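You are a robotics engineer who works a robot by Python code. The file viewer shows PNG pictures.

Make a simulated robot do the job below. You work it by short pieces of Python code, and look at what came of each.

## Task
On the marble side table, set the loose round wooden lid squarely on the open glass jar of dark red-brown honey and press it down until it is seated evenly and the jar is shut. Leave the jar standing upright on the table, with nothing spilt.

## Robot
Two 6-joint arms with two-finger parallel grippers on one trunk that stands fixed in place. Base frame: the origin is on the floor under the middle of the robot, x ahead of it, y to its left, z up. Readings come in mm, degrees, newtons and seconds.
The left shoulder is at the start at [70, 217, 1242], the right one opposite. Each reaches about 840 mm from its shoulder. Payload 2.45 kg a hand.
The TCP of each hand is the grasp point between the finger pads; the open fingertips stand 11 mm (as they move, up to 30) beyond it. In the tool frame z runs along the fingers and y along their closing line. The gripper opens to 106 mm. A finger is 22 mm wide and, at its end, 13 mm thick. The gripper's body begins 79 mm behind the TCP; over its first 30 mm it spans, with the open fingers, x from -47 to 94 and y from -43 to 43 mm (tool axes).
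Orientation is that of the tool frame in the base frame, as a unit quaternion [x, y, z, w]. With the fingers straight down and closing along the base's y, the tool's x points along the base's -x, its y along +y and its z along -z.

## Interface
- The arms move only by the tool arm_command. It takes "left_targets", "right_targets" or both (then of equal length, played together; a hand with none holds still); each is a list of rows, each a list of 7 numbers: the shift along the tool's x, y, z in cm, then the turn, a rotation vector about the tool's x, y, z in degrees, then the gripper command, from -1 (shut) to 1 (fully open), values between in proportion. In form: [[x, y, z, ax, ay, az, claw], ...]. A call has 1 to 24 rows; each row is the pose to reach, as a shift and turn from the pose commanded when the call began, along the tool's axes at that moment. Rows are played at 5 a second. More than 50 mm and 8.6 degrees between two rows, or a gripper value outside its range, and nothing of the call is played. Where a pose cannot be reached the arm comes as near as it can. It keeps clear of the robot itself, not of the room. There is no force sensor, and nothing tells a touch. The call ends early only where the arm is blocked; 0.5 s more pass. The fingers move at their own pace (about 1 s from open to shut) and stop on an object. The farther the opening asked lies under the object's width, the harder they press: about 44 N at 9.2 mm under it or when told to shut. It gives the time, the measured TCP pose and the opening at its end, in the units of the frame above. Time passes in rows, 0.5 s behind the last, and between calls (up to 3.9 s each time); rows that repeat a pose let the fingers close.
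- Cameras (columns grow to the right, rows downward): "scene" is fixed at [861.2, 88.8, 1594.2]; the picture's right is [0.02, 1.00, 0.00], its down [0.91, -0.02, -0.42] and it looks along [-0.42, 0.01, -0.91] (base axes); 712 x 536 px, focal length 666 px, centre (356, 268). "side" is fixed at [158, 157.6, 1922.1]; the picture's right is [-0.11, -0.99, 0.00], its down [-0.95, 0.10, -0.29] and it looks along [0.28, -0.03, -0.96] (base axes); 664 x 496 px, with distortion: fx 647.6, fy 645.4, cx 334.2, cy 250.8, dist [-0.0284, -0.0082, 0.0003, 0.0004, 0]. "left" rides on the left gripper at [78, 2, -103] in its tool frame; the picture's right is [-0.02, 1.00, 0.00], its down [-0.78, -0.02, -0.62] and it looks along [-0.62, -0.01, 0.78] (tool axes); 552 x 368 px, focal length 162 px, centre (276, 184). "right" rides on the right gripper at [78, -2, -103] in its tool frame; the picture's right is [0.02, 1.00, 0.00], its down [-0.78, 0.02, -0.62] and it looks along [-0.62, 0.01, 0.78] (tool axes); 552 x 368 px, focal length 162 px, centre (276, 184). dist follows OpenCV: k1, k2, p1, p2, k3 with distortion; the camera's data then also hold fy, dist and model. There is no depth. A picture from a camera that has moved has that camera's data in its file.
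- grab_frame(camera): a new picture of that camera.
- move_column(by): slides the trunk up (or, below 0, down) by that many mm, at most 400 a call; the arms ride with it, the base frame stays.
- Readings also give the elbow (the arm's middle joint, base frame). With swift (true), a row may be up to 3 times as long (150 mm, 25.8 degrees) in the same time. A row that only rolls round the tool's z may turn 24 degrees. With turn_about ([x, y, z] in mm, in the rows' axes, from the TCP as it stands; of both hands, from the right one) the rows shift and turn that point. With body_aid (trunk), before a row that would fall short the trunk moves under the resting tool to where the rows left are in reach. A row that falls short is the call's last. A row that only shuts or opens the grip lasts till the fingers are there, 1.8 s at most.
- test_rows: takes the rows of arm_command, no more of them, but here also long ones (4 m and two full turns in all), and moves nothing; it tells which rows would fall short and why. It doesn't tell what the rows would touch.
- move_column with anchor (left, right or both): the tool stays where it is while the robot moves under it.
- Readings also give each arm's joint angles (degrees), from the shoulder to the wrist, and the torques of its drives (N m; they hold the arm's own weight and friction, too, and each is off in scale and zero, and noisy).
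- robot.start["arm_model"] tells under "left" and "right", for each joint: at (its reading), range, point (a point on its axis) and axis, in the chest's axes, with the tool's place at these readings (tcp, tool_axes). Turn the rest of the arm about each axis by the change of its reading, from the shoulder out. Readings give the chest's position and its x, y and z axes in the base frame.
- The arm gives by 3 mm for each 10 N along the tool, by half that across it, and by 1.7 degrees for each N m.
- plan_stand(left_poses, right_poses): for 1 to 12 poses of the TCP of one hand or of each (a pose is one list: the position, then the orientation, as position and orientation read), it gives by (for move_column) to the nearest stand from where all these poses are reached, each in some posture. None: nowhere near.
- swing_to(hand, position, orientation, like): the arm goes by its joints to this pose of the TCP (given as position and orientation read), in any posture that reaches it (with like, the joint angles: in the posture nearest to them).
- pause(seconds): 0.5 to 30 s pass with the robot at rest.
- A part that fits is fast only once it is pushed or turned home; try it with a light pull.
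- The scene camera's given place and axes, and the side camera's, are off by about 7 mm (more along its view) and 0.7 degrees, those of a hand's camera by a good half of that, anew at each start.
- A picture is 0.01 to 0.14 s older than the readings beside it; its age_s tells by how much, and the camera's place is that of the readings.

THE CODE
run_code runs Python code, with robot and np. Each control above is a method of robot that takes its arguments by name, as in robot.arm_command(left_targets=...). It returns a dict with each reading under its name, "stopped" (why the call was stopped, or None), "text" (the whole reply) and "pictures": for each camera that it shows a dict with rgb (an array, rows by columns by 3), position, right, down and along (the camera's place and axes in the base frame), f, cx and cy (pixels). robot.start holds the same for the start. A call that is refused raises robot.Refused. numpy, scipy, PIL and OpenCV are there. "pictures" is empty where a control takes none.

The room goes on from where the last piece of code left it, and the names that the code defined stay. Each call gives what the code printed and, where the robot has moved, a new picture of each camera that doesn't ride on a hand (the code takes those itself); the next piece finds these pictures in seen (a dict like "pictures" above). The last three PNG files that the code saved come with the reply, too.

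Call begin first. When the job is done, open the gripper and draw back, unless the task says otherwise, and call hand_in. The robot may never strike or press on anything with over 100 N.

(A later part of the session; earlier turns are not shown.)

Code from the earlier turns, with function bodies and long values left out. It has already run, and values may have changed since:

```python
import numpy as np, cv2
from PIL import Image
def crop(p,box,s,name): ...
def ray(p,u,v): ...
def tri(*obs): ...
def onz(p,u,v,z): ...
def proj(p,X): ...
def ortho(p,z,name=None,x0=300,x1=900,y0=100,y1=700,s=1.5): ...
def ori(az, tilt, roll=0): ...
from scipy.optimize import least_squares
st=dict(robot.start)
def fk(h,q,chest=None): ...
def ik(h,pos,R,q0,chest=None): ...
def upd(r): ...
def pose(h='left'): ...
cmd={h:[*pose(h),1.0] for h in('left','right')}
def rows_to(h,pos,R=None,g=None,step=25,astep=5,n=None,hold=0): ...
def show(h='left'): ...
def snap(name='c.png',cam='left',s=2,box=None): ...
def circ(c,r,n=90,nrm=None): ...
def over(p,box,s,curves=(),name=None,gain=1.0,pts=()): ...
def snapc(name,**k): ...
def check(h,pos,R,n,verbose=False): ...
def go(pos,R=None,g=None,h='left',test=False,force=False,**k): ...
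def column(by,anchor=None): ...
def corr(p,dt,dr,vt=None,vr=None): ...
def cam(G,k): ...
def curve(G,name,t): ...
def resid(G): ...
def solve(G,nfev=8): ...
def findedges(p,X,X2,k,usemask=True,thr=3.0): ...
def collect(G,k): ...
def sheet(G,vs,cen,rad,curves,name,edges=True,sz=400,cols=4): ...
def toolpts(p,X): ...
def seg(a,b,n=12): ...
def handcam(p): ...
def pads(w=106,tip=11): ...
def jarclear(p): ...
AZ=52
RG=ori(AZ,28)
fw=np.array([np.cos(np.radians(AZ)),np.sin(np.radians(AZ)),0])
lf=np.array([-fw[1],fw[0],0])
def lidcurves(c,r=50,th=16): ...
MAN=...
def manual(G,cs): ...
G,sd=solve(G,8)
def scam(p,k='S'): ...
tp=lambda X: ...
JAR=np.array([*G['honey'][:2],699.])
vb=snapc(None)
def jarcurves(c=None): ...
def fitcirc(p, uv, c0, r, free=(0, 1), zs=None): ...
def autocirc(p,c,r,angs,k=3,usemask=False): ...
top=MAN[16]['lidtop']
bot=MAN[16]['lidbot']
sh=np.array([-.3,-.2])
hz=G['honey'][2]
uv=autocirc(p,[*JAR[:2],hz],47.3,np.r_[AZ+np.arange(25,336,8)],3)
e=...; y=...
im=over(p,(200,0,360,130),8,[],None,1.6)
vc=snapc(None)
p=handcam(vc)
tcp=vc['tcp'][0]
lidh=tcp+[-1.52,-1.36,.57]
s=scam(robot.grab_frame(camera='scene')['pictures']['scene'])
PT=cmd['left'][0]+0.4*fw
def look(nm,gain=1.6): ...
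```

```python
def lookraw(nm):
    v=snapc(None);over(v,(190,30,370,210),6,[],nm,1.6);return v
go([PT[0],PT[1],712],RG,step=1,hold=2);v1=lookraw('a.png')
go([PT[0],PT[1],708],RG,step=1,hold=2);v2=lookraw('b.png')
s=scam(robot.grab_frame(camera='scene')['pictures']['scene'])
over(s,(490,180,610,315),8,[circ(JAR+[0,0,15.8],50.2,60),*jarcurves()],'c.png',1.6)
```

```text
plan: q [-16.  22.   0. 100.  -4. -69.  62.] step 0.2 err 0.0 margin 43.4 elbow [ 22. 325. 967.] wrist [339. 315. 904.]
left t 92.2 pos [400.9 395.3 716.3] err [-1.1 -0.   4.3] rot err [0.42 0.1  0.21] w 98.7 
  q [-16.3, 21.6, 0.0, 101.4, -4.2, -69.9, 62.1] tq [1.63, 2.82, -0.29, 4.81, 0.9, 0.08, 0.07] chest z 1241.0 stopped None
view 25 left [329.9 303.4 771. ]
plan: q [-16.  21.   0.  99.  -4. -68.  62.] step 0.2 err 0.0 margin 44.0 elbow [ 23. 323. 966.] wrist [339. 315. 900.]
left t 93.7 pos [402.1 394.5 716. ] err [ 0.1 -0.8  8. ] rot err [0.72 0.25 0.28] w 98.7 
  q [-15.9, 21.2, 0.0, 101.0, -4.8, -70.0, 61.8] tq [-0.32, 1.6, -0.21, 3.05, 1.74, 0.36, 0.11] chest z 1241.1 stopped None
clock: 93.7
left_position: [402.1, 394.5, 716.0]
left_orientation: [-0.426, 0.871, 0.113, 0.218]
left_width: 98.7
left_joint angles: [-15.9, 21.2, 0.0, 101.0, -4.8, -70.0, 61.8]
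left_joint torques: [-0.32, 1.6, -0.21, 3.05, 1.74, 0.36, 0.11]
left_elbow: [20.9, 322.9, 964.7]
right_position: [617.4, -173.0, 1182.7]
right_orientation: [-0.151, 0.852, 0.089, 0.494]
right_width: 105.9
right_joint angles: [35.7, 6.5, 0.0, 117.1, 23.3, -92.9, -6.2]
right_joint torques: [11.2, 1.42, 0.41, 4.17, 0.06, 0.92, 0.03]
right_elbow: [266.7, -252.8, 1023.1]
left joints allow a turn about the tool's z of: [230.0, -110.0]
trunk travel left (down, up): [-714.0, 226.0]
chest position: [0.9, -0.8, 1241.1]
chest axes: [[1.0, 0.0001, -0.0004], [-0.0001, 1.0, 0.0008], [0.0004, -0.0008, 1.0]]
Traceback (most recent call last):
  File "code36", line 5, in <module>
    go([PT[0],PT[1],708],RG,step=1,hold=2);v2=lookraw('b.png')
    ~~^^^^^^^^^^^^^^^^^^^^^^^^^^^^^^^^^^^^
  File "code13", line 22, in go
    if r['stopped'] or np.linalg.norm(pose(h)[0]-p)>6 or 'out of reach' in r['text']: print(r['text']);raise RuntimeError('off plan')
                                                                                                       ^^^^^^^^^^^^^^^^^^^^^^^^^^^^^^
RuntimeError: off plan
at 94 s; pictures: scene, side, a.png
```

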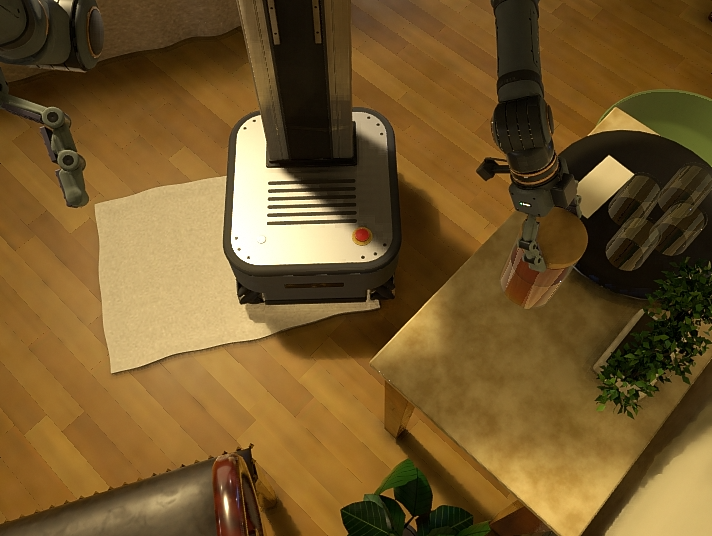

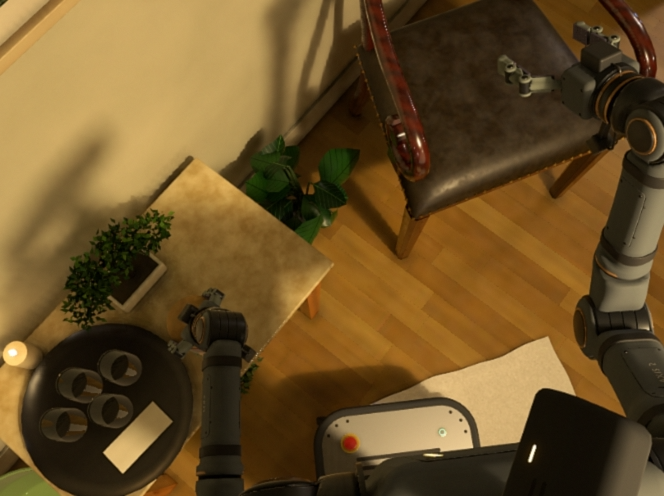

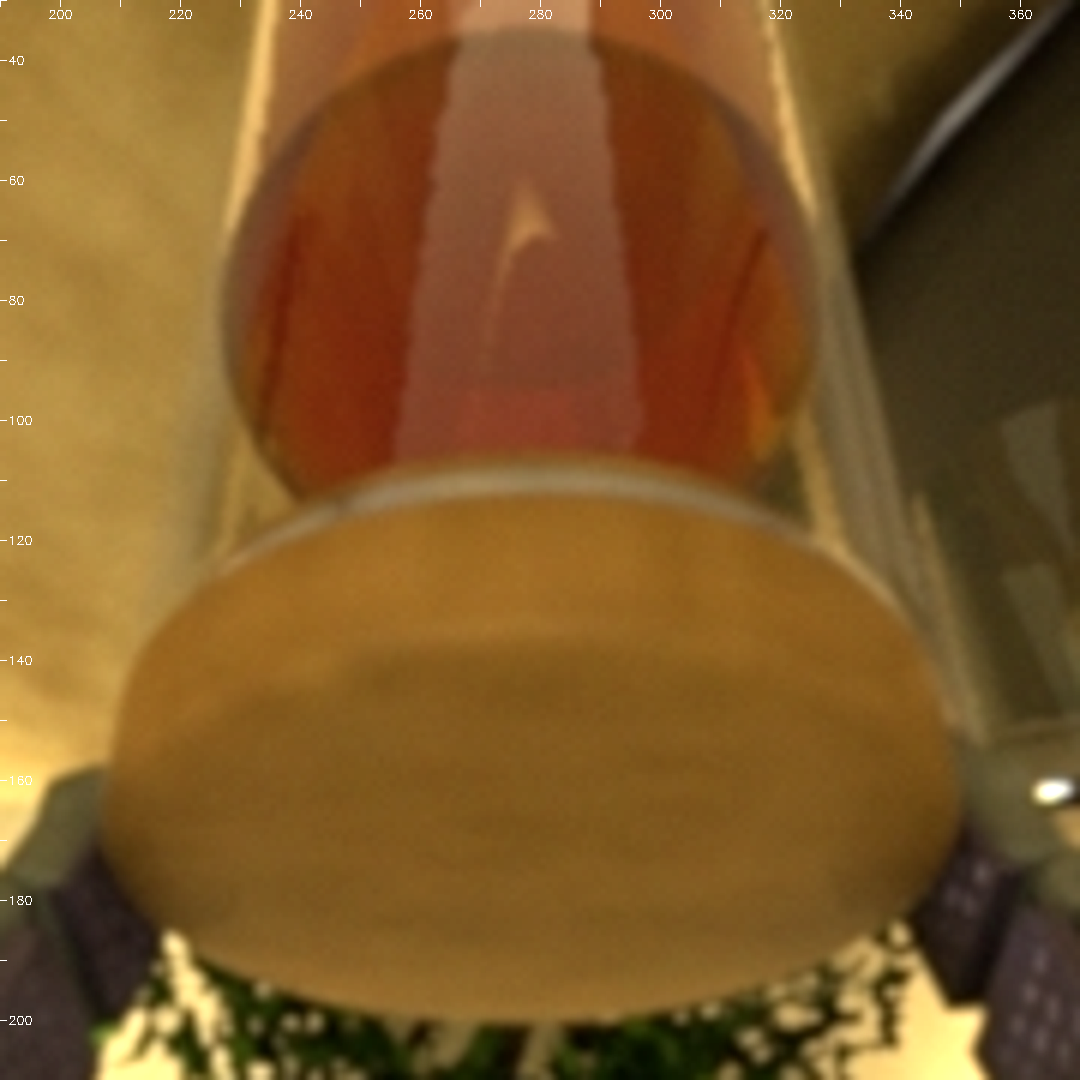

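```python
v2=lookraw('a.png')
go([PT[0],PT[1],716.5],RG,step=2,hold=2)
go([PT[0],PT[1],716.5],RG,g=1,n=1,hold=3);v3=lookraw('b.png')
go([PT[0],PT[1],765],RG,step=4,hold=1);v4=snapc(None)
s=scam(robot.grab_frame(camera='scene')['pictures']['scene'])
over(handcam(v4),(190,0,370,180),6,[circ(JAR+[0,0,15.8],50.2,60),*jarcurves()],'c.png',1.6)
```

```text
view 26 left [331.1 302.  771.3]
plan: q [-16.  22.   0. 100.  -3. -69.  62.] step 0.3 err 0.0 margin 43.5 elbow [ 21. 326. 968.] wrist [339. 315. 908.]
left t 95.2 pos [401.5 394.2 716.3] err [-0.5 -1.1 -0.2] rot err [-0.    0.14  0.26] w 98.7 
  q [-16.6, 21.8, 0.0, 102.0, -3.8, -70.1, 62.3] tq [5.6, 5.59, -0.06, 8.25, -0.63, 0.25, -0.03] chest z 1241.6 stopped None
plan: q [-16.  22.   0. 101.  -3. -69.  62.] step 0 err 0.0 margin 43.1 elbow [ 21. 327. 969.] wrist [339. 315. 908.]
left t 96.6 pos [402.  394.4 717.8] err [ 0.  -0.9  1.3] rot err [-0.    0.14  0.26] w 106.3 
  q [-16.4, 21.8, 0.0, 101.8, -3.7, -70.2, 62.1] tq [4.81, 5.65, -0.36, 8.09, -0.5, 0.29, 0.02] chest z 1241.7 stopped None
view 27 left [331.2 303.4 772. ]
plan: q [-17.  27.   0. 110.   1. -77.  64.] step 0.7 err 0.0 margin 34.2 elbow [ 19. 352. 981.] wrist [339. 315. 957.]
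left t 99.7 pos [401.5 395.2 764.5] err [-0.5 -0.1 -0.5] rot err [-0.    0.14  0.26] w 106.3 
  q [-17.9, 27.3, 0.0, 110.7, 0.9, -77.8, 64.2] tq [4.8, 6.71, -0.45, 7.74, -0.51, 0.27, -0.03] chest z 1241.7 stopped None
view 28 left [329.8 303.6 820.4]
at 100 s; pictures: scene, side, a.png, b.png, c.png
```

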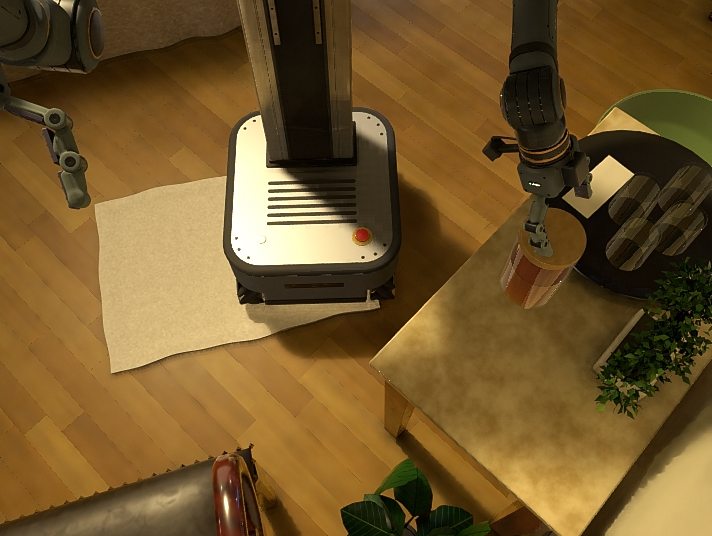

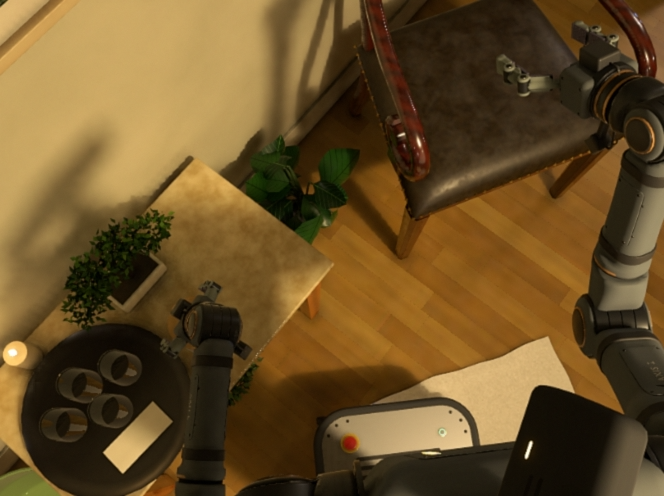

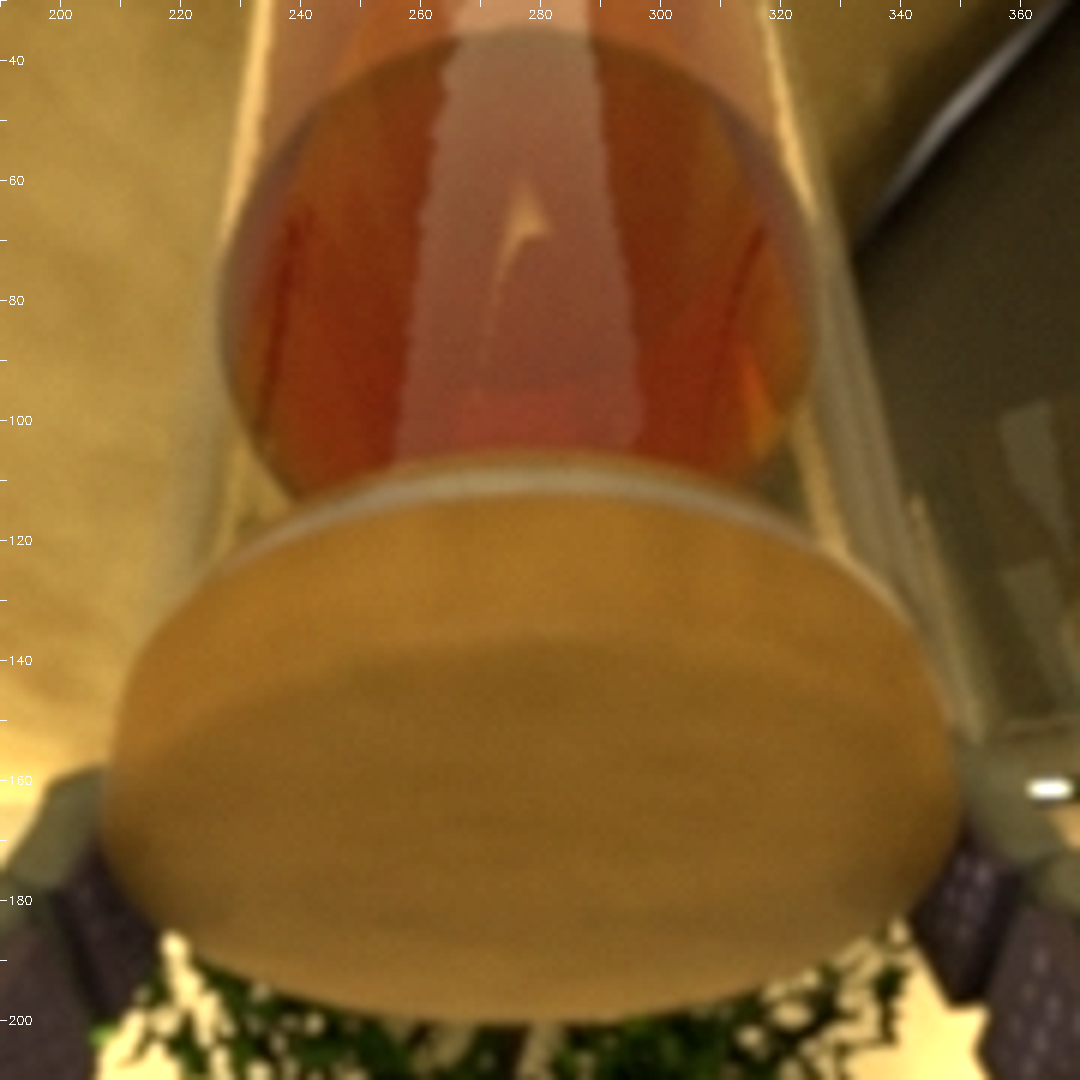

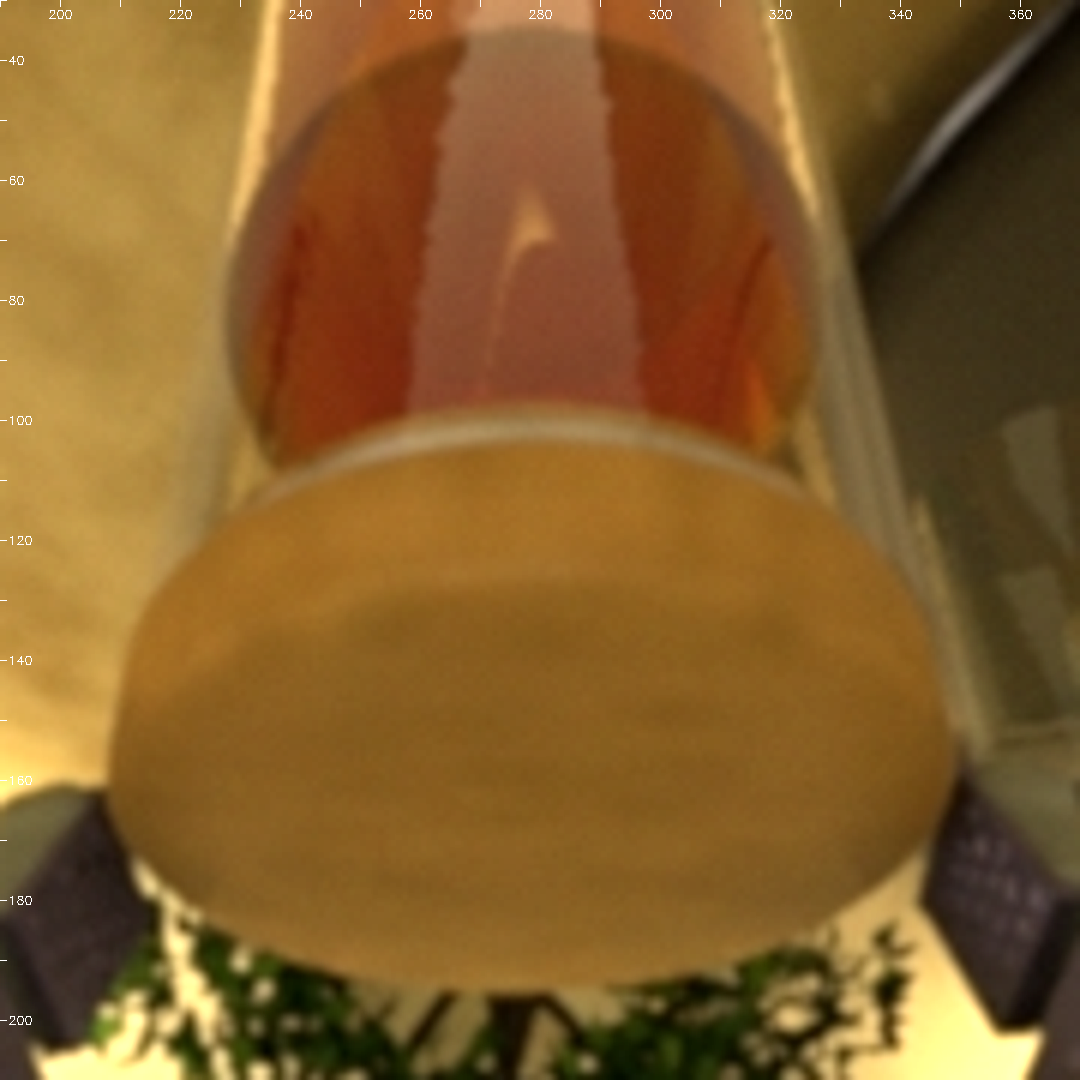

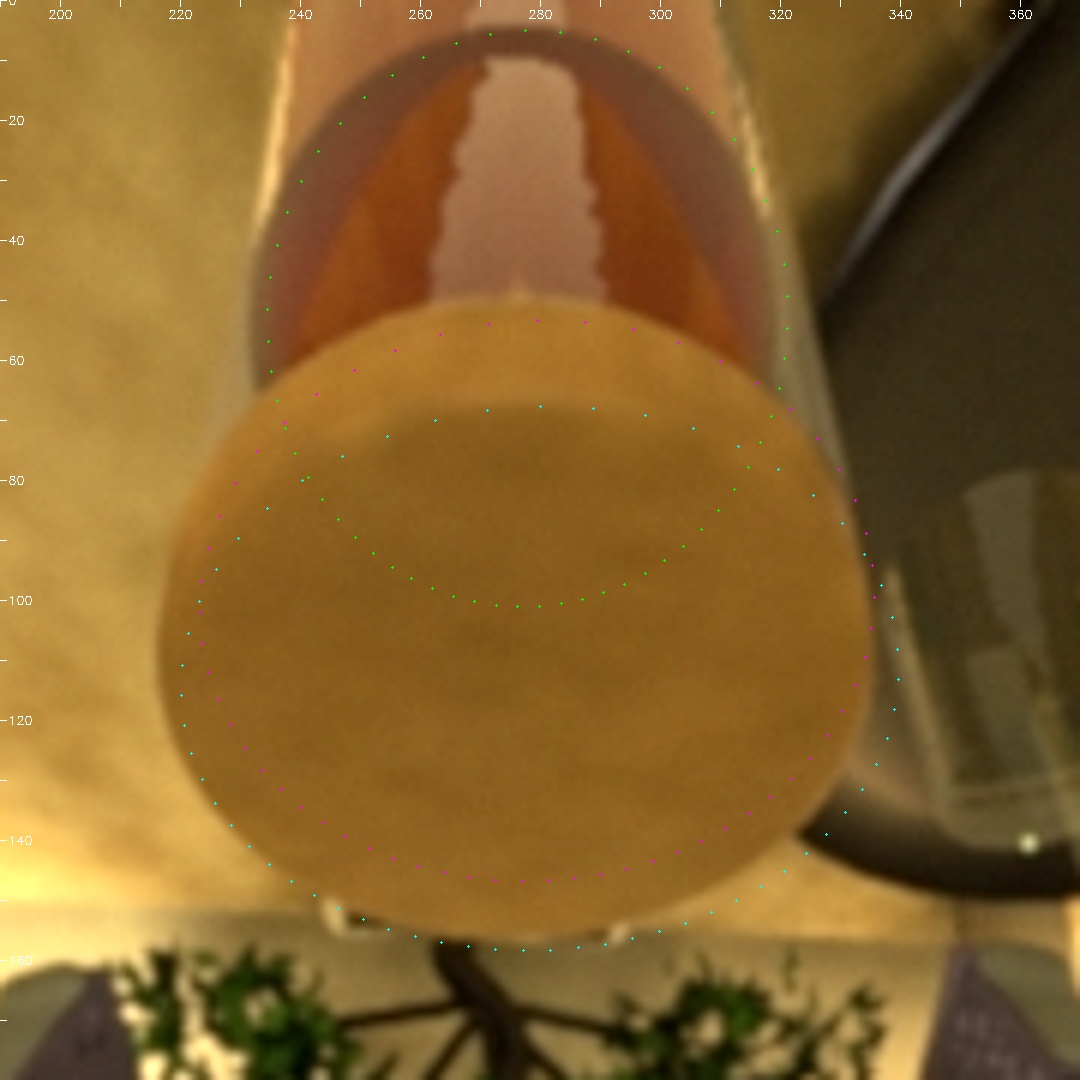

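```python
s0=s
RP=ori(45,0)
go([PT[0],PT[1],780],RG,step=5)
go([JAR[0]+.5,JAR[1]-.7,780],RP,g=-1,step=5,astep=2.5,hold=2)
go([JAR[0]+.5,JAR[1]-.7,755],RP,step=4,hold=2);v=snapc(None);vpre=v
over(handcam(v),(170,60,390,260),5,[circ([*JAR[:2],711.5],50.2,60),circ([*JAR[:2],711.5],2,10),toolpts(v,seg([0,0,0],[0,0,43]))],'a.png',1.4)
s=scam(robot.grab_frame(camera='scene')['pictures']['scene'])
over(s,(490,180,610,315),8,[circ([*JAR[:2],711.5],50.2,60),circ([*JAR[:2],711.5],2,10)],'b.png',1.6)
```

```text
plan: q [-18.  29.   0. 112.   3. -79.  65.] step 0.6 err 0.0 margin 31.6 elbow [ 19. 362. 986.] wrist [339. 315. 972.]
left t 100.9 pos [404.3 396.1 778.7] err [ 2.3  0.8 -1.3] rot err [-0.    0.14  0.26] w 106.3 
  q [-17.7, 29.2, 0.0, 112.7, 2.5, -79.9, 64.9] tq [5.44, 6.95, -0.34, 8.3, -0.44, 0.17, -0.02] chest z 1241.7 stopped None
plan: q [ -6.  40.   0.  99.  40. -91.  51.] step 3.8 err 0.0 margin 23.8 elbow [  77.  408. 1013.] wrist [400. 395. 997.]
left t 103.9 pos [399.6 393.4 780.1] err [-0.7 -1.3  0.1] rot err [-0.04  0.11  0.03] w 0.1 
  q [-6.1, 40.5, 0.0, 99.8, 40.3, -91.3, 51.4] tq [7.82, 8.49, -0.27, 6.32, 0.09, -0.1, -0.08] chest z 1241.2 stopped None
plan: q [ -5.  37.   0.  95.  36. -89.  48.] step 0.6 err 0.0 margin 23.9 elbow [  78.  394. 1001.] wrist [400. 395. 972.]
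left t 105.7 pos [399.7 393.8 755.4] err [-0.6 -0.9  0.4] rot err [-0.04  0.11  0.03] w 0.1 
  q [-5.8, 37.2, 0.0, 96.2, 36.9, -89.1, 48.8] tq [6.92, 8.09, -0.11, 7.26, -0.04, 0.02, -0.01] chest z 1241.2 stopped None
view 29 left [345.5 339.5 857.8]
at 106 s; pictures: scene, side, a.png, b.png
```

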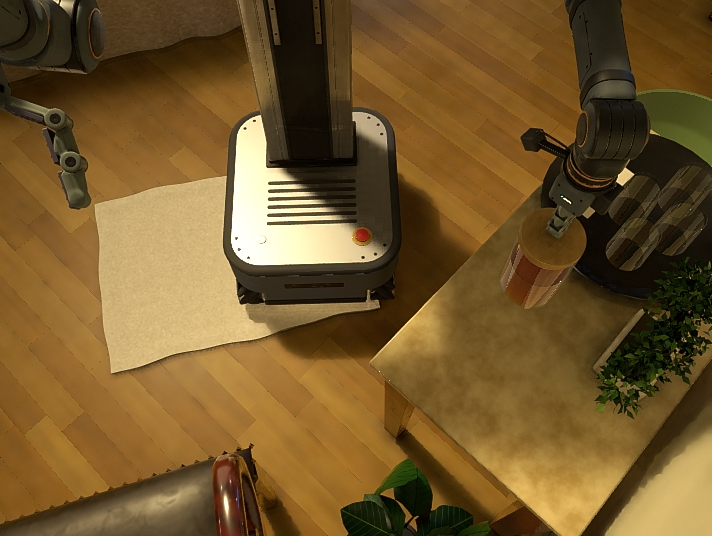

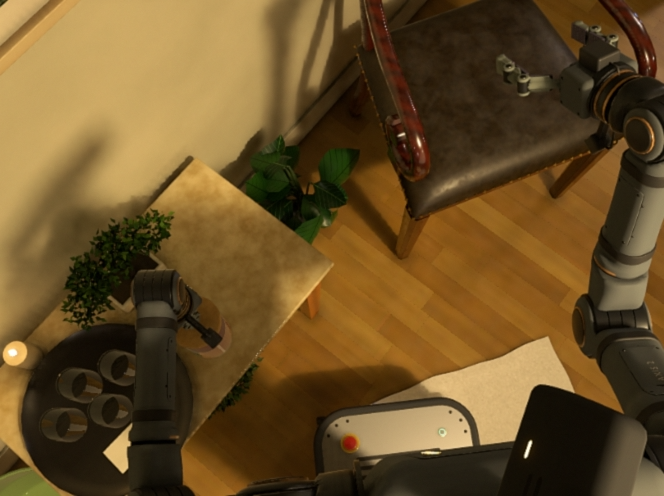

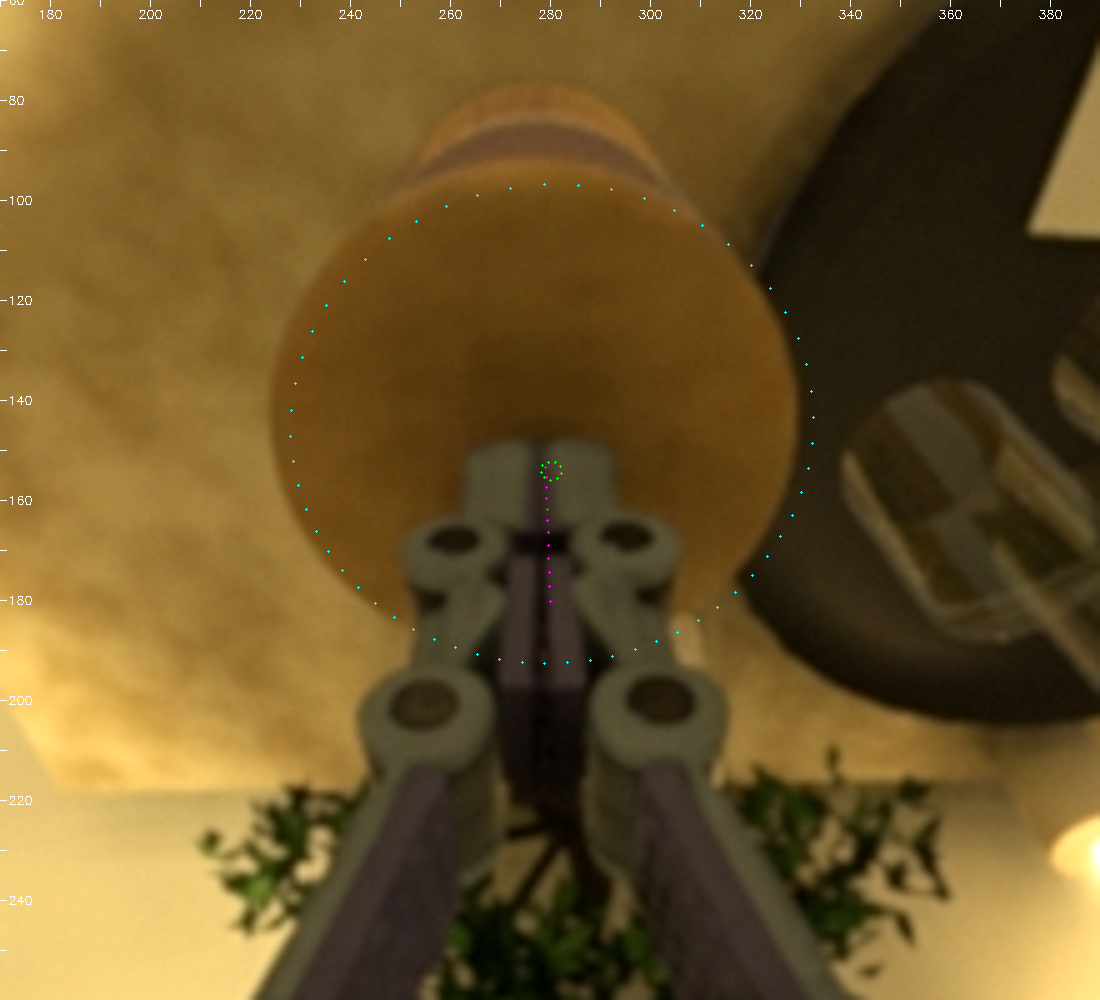

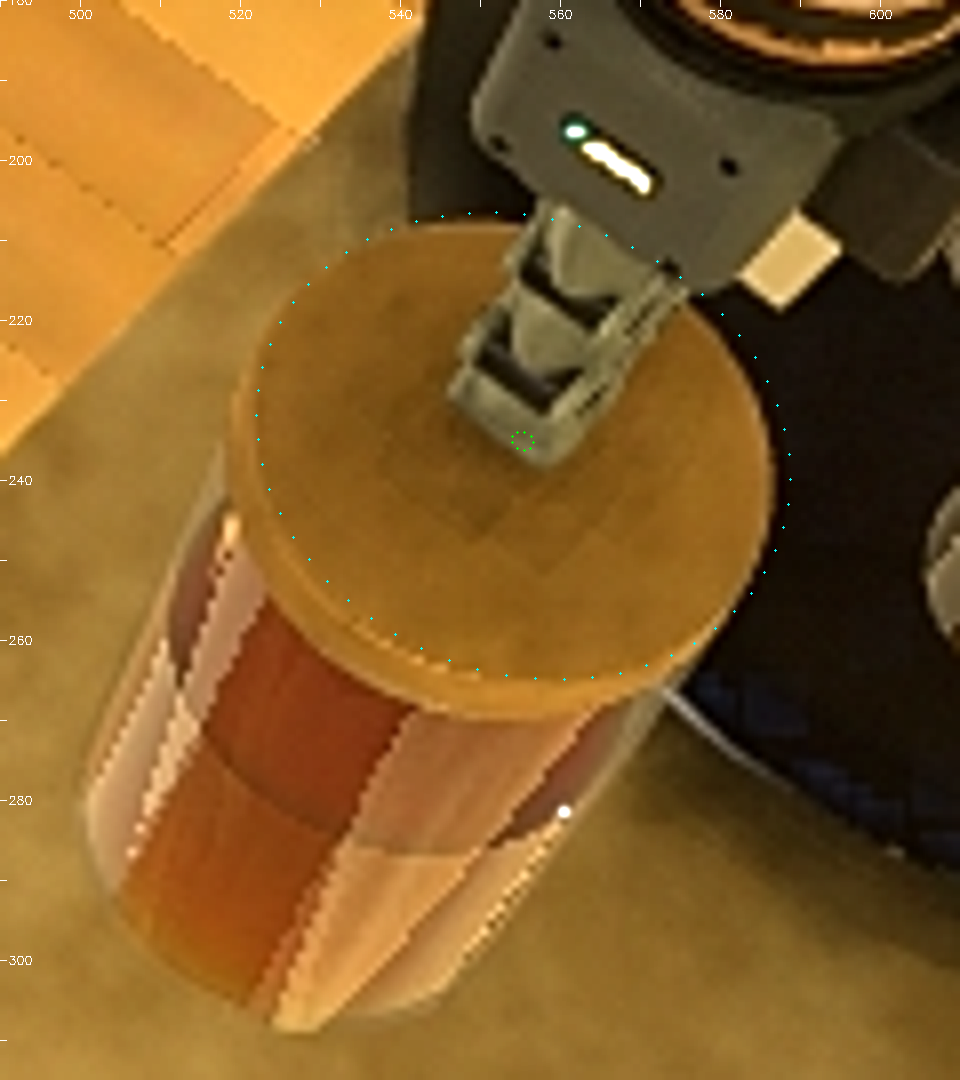

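```python
tq0=np.array(st['left_joint torques'])
def force():
    q=np.array(st['left_joint angles']);idx=[0,1,3,4,5];J=[]
    for i in idx:
        d=np.zeros(7);d[i]=.1;f=lambda q:(lambda p,M:p[-1]+30*M[:,2])(*fk('left',q));J.append((f(q+d)-f(q-d))/np.radians(.2)/1000)
    return np.linalg.lstsq(np.array(J),-(np.array(st['left_joint torques'])-tq0)[idx],rcond=None)[0]
XY=np.array([JAR[0]+1,JAR[1]-2])
def press(z,step=1.2,hold=2):
    rows,p,R,g=rows_to('left',[*XY,z],RP,step=step,hold=hold);assert check('left',p,R,len(rows)-hold)
    r=upd(robot.arm_command(left_targets=rows));cmd['left']=[p,R,g];show();print('  defl',round(st['left_position'][2]-z,1),'F',force().round(1))
    if r['stopped']: print(r['text']);raise RuntimeError('stopped')
    return st['left_position'][2]-z
press(745,2)
for z in(740,736,732):
    d=press(z)
    if d>11: break
v=snapc(None);over(v,(170,60,390,260),5,[],'a.png',1.4)
```

```text
plan: q [ -5.  35.   0.  93.  35. -88.  47.] step 0.3 err 0.0 margin 26.1 elbow [ 79. 387. 996.] wrist [401. 393. 962.]
left t 107.4 pos [400.1 394.7 744.9] err [-0.7  1.3 -0.1] rot err [-0.04  0.11  0.03] w 0.1 
  q [-5.4, 35.6, 0.0, 94.3, 35.4, -88.1, 47.6] tq [6.9, 7.94, -0.35, 7.29, -0.02, 0.0, 0.01] chest z 1241.2 stopped None
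  defl -0.1 F [0.  0.2 0.1]
plan: q [ -4.  34.   0.  92.  34. -88.  46.] step 0.2 err 0.0 margin 26.9 elbow [ 79. 385. 995.] wrist [401. 393. 957.]
left t 108.9 pos [400.4 394.5 742.2] err [-0.4  1.1  2.2] rot err [-0.04  0.11  0.03] w 0.1 
  q [-5.3, 35.3, 0.0, 93.8, 35.1, -87.7, 47.3] tq [6.12, 7.71, -0.52, 5.7, -0.03, 0.12, 0.02] chest z 1240.9 stopped None
  defl 2.2 F [-1.3 -1.   5.2]
plan: q [ -4.  34.   0.  92.  34. -87.  46.] step 0.2 err 0.0 margin 27.5 elbow [ 80. 382. 994.] wrist [401. 393. 953.]
left t 110.2 pos [400.6 394.5 742.2] err [-0.2  1.1  6.2] rot err [0.06 0.15 0.03] w 0.1 
  q [-4.8, 34.9, 0.0, 93.2, 34.7, -88.0, 46.9] tq [5.53, 5.57, -0.21, 4.26, 0.0, 1.02, -0.02] chest z 1242.2 stopped None
  defl 6.2 F [-5.9 -0.3 14.8]
plan: q [ -4.  33.   0.  90.  33. -87.  45.] step 0.2 err 0.0 margin 28.1 elbow [ 80. 378. 993.] wrist [401. 393. 949.]
left t 111.5 pos [400.5 394.3 742.1] err [-0.3  0.9 10.1] rot err [0.32 0.13 0.03] w 0.1 
  q [-4.8, 34.7, 0.0, 93.2, 34.3, -87.9, 46.8] tq [2.02, 2.74, -0.36, 2.33, 0.75, 0.99, -0.1] chest z 1241.2 stopped None
  defl 10.1 F [-5.1  2.4 23.7]
view 30 left [344.3 339.  845.2]
at 112 s; pictures: scene, side, a.png
```

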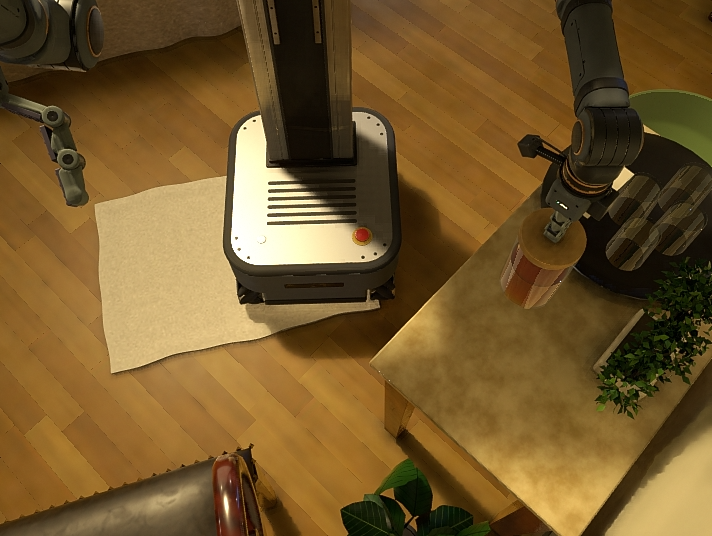

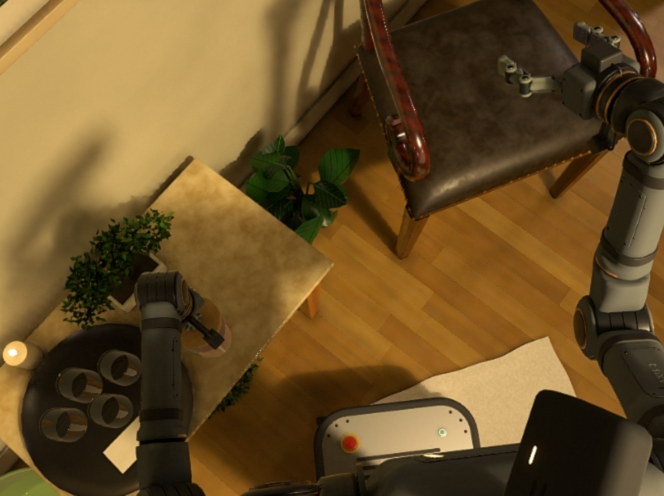

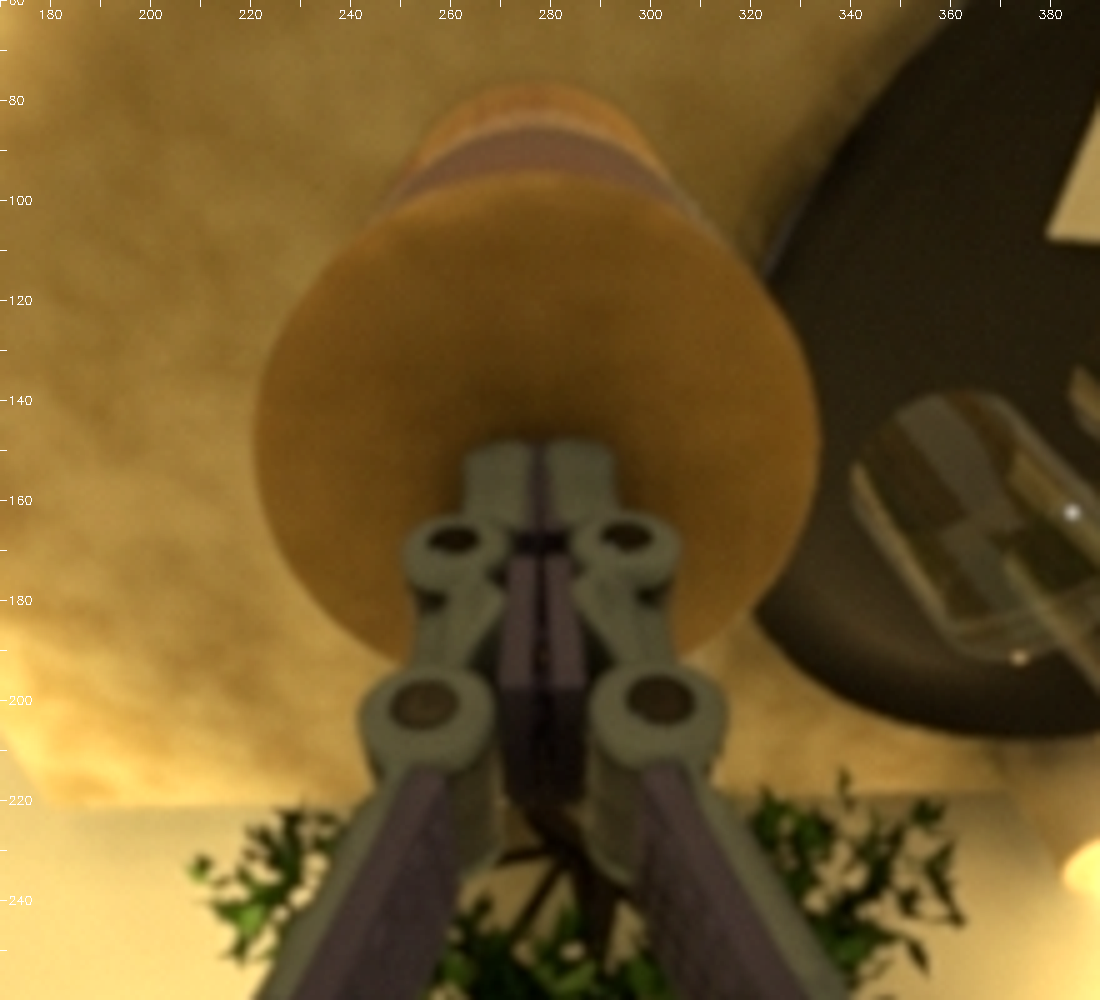

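```python
d=press(728.5)
if force()[2]<42: d=press(725,hold=6)
v=snapc(None);over(v,(170,60,390,260),5,[],'a.png',1.4)
press(741,2)
XY=np.array([JAR[0]+.5,JAR[1]-.7]);press(755,3)
vpost=snapc(None)
s1=scam(robot.grab_frame(camera='scene')['pictures']['scene'])
Image.fromarray(np.hstack([over(x,(200,70,350,210),5,[],None,1.5) for x in(vpre,vpost)])).save('b.png')
Image.fromarray(np.hstack([over(x,(495,195,595,315),7,[],None,1.5) for x in(s,s1)])).save('c.png')
```

```text
plan: q [ -4.  33.   0.  90.  33. -86.  45.] step 0.2 err 0.0 margin 28.4 elbow [ 81. 376. 991.] wrist [401. 393. 946.]
left t 112.6 pos [400.6 394.3 742.1] err [-0.2  0.9 13.6] rot err [0.32 0.13 0.03] w 0.1 
  q [-4.5, 34.6, 0.0, 92.7, 34.3, -87.9, 46.6] tq [-0.53, 2.3, -0.18, -0.06, 0.5, 1.34, -0.1] chest z 1241.5 stopped None
  defl 13.6 F [-5.8  0.4 32.1]
plan: q [ -3.  32.   0.  89.  33. -86.  44.] step 0.2 err 0.0 margin 29.0 elbow [ 81. 373. 991.] wrist [401. 393. 942.]
left t 114.5 pos [400.6 394.1 742.1] err [-0.2  0.7 17.1] rot err [0.47 0.07 0.03] w 0.1 
  q [-4.4, 34.4, 0.0, 92.7, 33.9, -88.0, 46.5] tq [-2.58, -0.27, -0.32, -1.11, 1.13, 1.54, -0.12] chest z 1241.2 stopped None
  defl 17.1 F [-6.3  3.1 38.8]
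view 31 left [345.5 339.  844.9]
plan: q [ -4.  34.   0.  91.  34. -88.  46.] step 0.4 err 0.0 margin 27.4 elbow [ 79. 380. 996.] wrist [401. 393. 958.]
left t 116.6 pos [400.7 394.3 742.3] err [-0.1  0.9  1.3] rot err [0.17 0.19 0.13] w 0.1 
  q [-5.3, 35.2, 0.0, 94.0, 34.9, -87.9, 47.4] tq [6.25, 8.09, -0.39, 7.05, 0.44, 0.15, 0.07] chest z 1240.7 stopped None
  defl 1.3 F [0.6 0.2 0.6]
plan: q [ -5.  37.   0.  95.  37. -89.  48.] step 0.5 err 0.0 margin 26.1 elbow [  78.  395. 1002.] wrist [400. 395. 972.]
left t 118.1 pos [399.2 396.2 754.6] err [-1.1  1.5 -0.4] rot err [-0.04  0.11  0.13] w 0.1 
  q [-6.0, 37.4, 0.0, 96.1, 37.1, -88.9, 48.8] tq [6.61, 9.17, -0.56, 6.86, 0.13, -0.05, 0.05] chest z 1240.8 stopped None
  defl -0.4 F [ 1.1 -1.5 -0.9]
view 32 left [344.5 342.3 858.8]
at 118 s; pictures: scene, side, a.png, b.png, c.png
```

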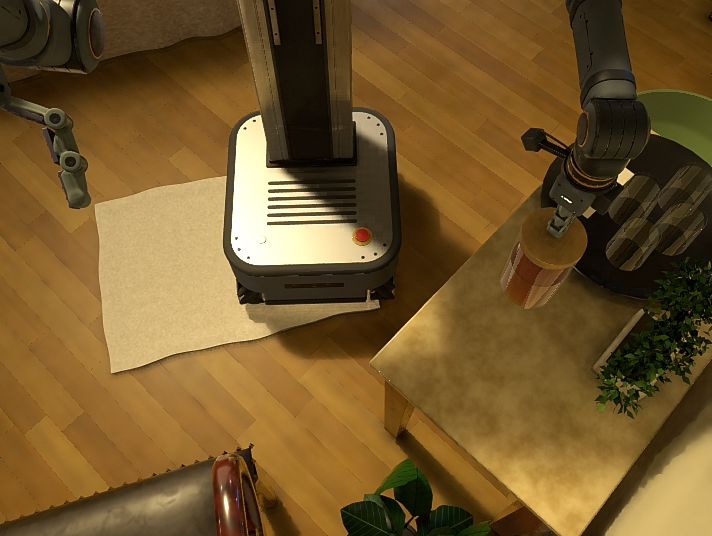

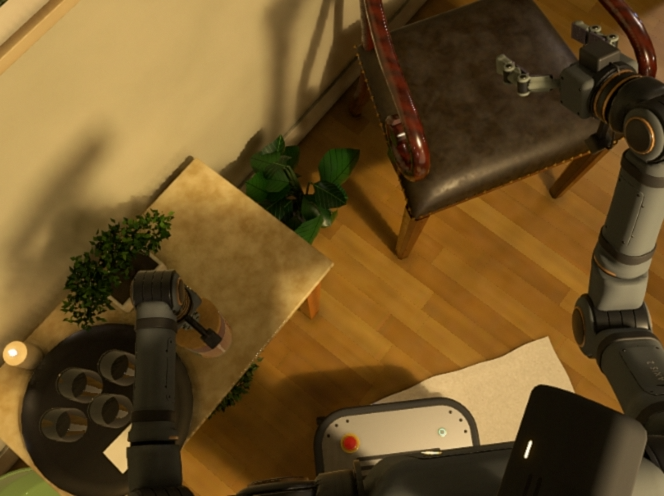

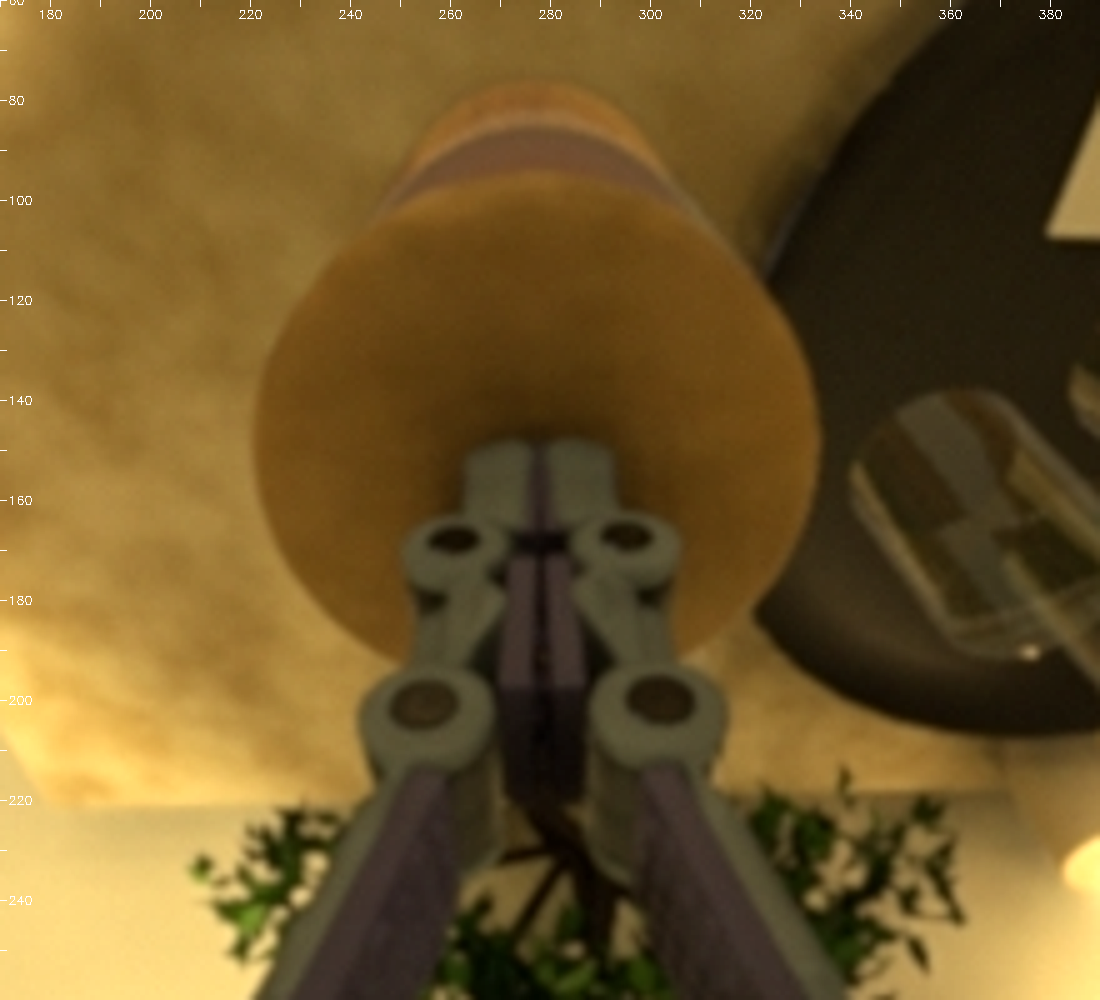

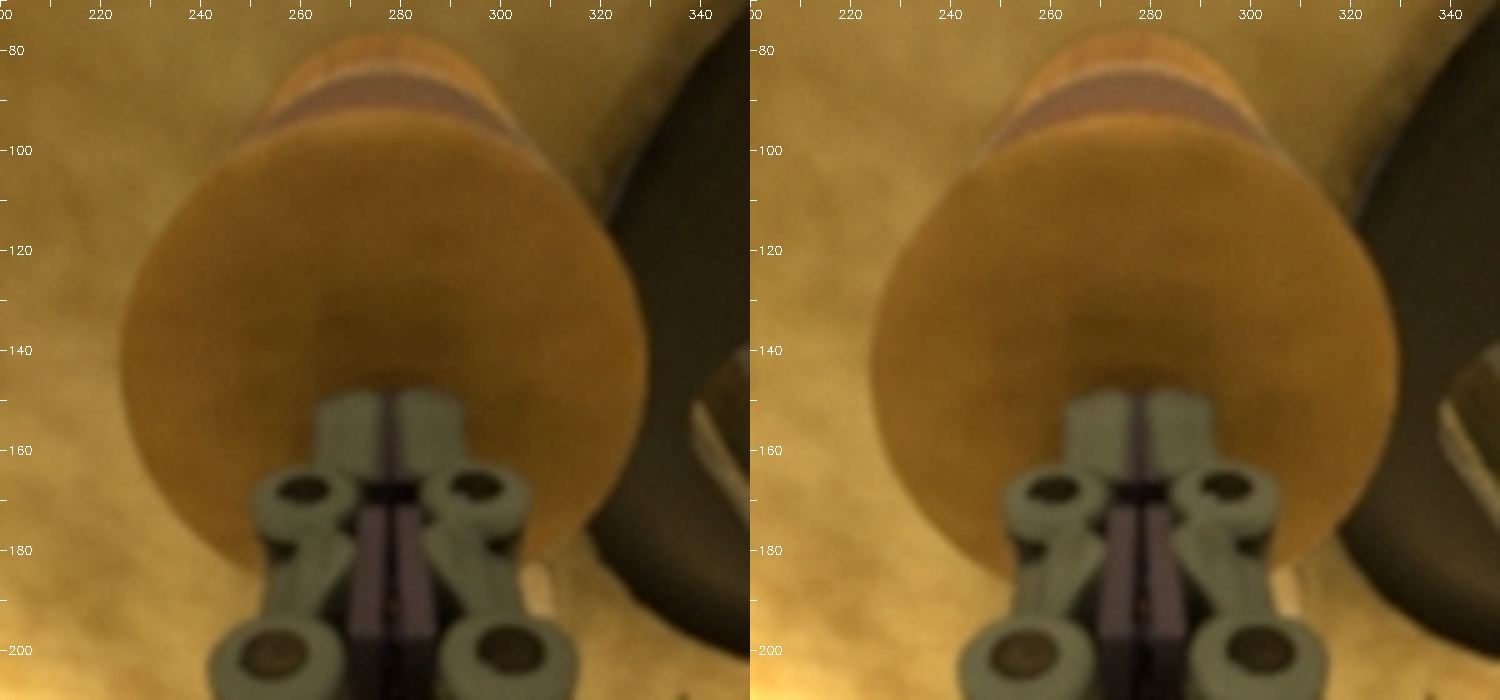

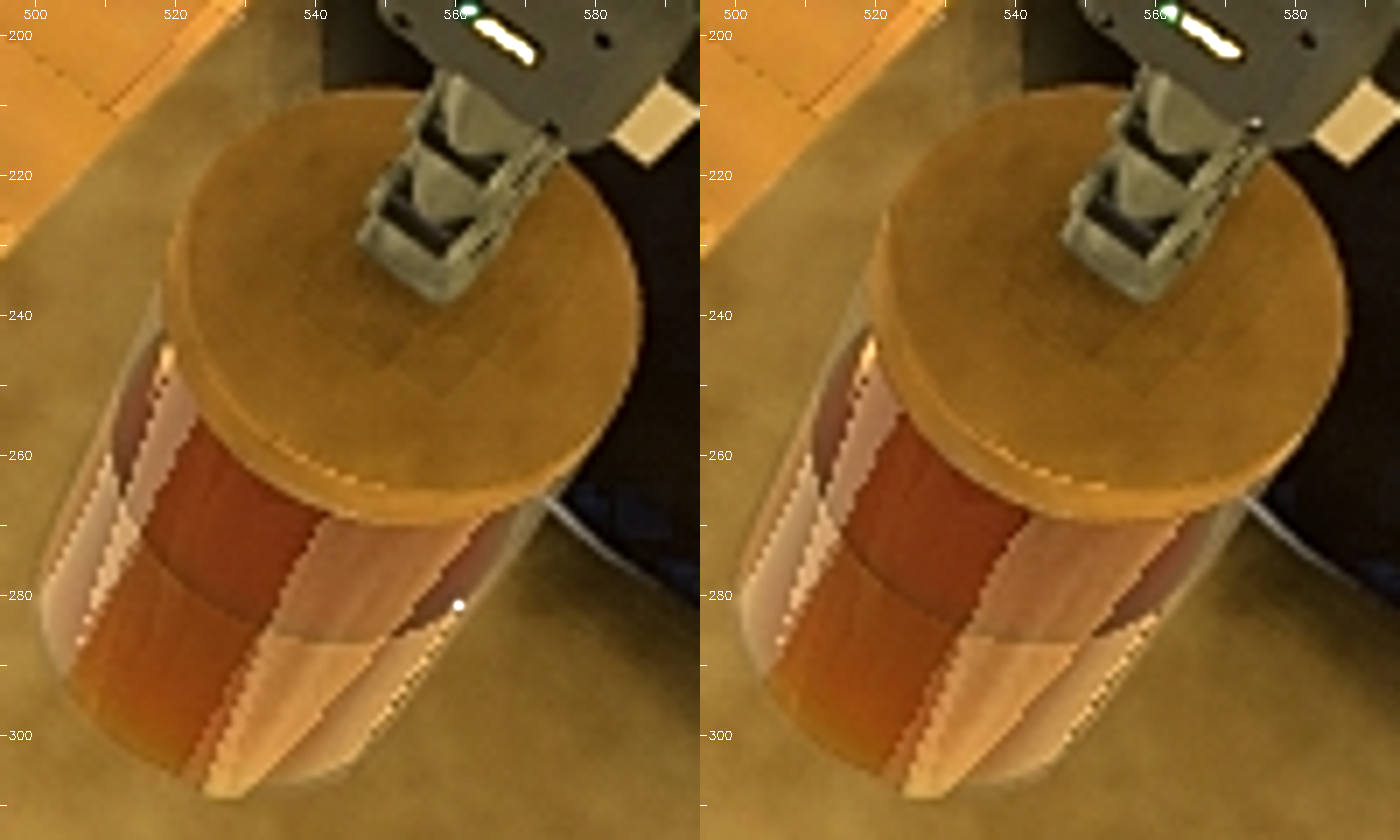

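```python
JC=np.array([400.3,394.5])
go([*JC,785],RP,g=1,step=6,hold=1)
def side(az,d,z,t):
    return [*(JC-d*np.array([np.cos(np.radians(az)),np.sin(np.radians(az))])),z],ori(az,t)
go(*side(60,110,775,25),step=8,astep=2.5)
go(*side(60,100,690,45),step=6,astep=2,hold=2);v=snapc(None);vs1=v
Image.fromarray(v['rgb']).resize((1104,736),Image.LANCZOS).save('a.png')
over(v,(220,130,340,260),9,[],'b.png',1.5)
```

```text
plan: q [ -6.  41.   0. 100.  41. -92.  51.] step 0.8 err 0.0 margin 23.4 elbow [  77.  411. 1015.] wrist [ 400.  394. 1002.]
left t 120.1 pos [399.8 394.8 785.8] err [-0.5  0.3  0.8] rot err [-0.03  0.36 -0.08] w 106.0 
  q [-6.1, 41.3, 0.0, 100.5, 41.1, -91.8, 51.9] tq [6.86, 8.64, -0.4, 6.91, -0.04, 0.03, 0.01] chest z 1240.8 stopped None
plan: q [-24.   1.   0. 122. -20. -85.  60.] step 5.5 err 0.0 margin 22.2 elbow [-24. 224. 958.] wrist [299. 220. 972.]
left t 123.5 pos [345.4 299.2 774.2] err [ 0.1 -0.  -0.8] rot err [ 0.09 -0.07  0.27] w 106.0 
  q [-24.4, 0.8, 0.0, 122.1, -21.0, -85.1, 60.2] tq [2.15, 0.8, -0.25, 8.77, -0.48, 0.4, 0.02] chest z 1241.7 stopped None
plan: q [-25.  -9.   0.  98. -54. -56.  79.] step 2.6 err 0.0 margin 14.5 elbow [-27. 172. 963.] wrist [274. 175. 843.]
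left t 127.7 pos [348.1 308.7 690.2] err [-2.2  0.8  0.2] rot err [-0.22  0.09 -0.06] w 106.0 
  q [-25.4, -8.7, 0.0, 99.2, -54.3, -56.5, 79.2] tq [2.27, 0.09, -0.55, 7.94, -0.65, 0.29, 0.04] chest z 1241.7 stopped None
view 33 left [285.4 197.5 707.2]
at 128 s; pictures: scene, side, a.png, b.png
```

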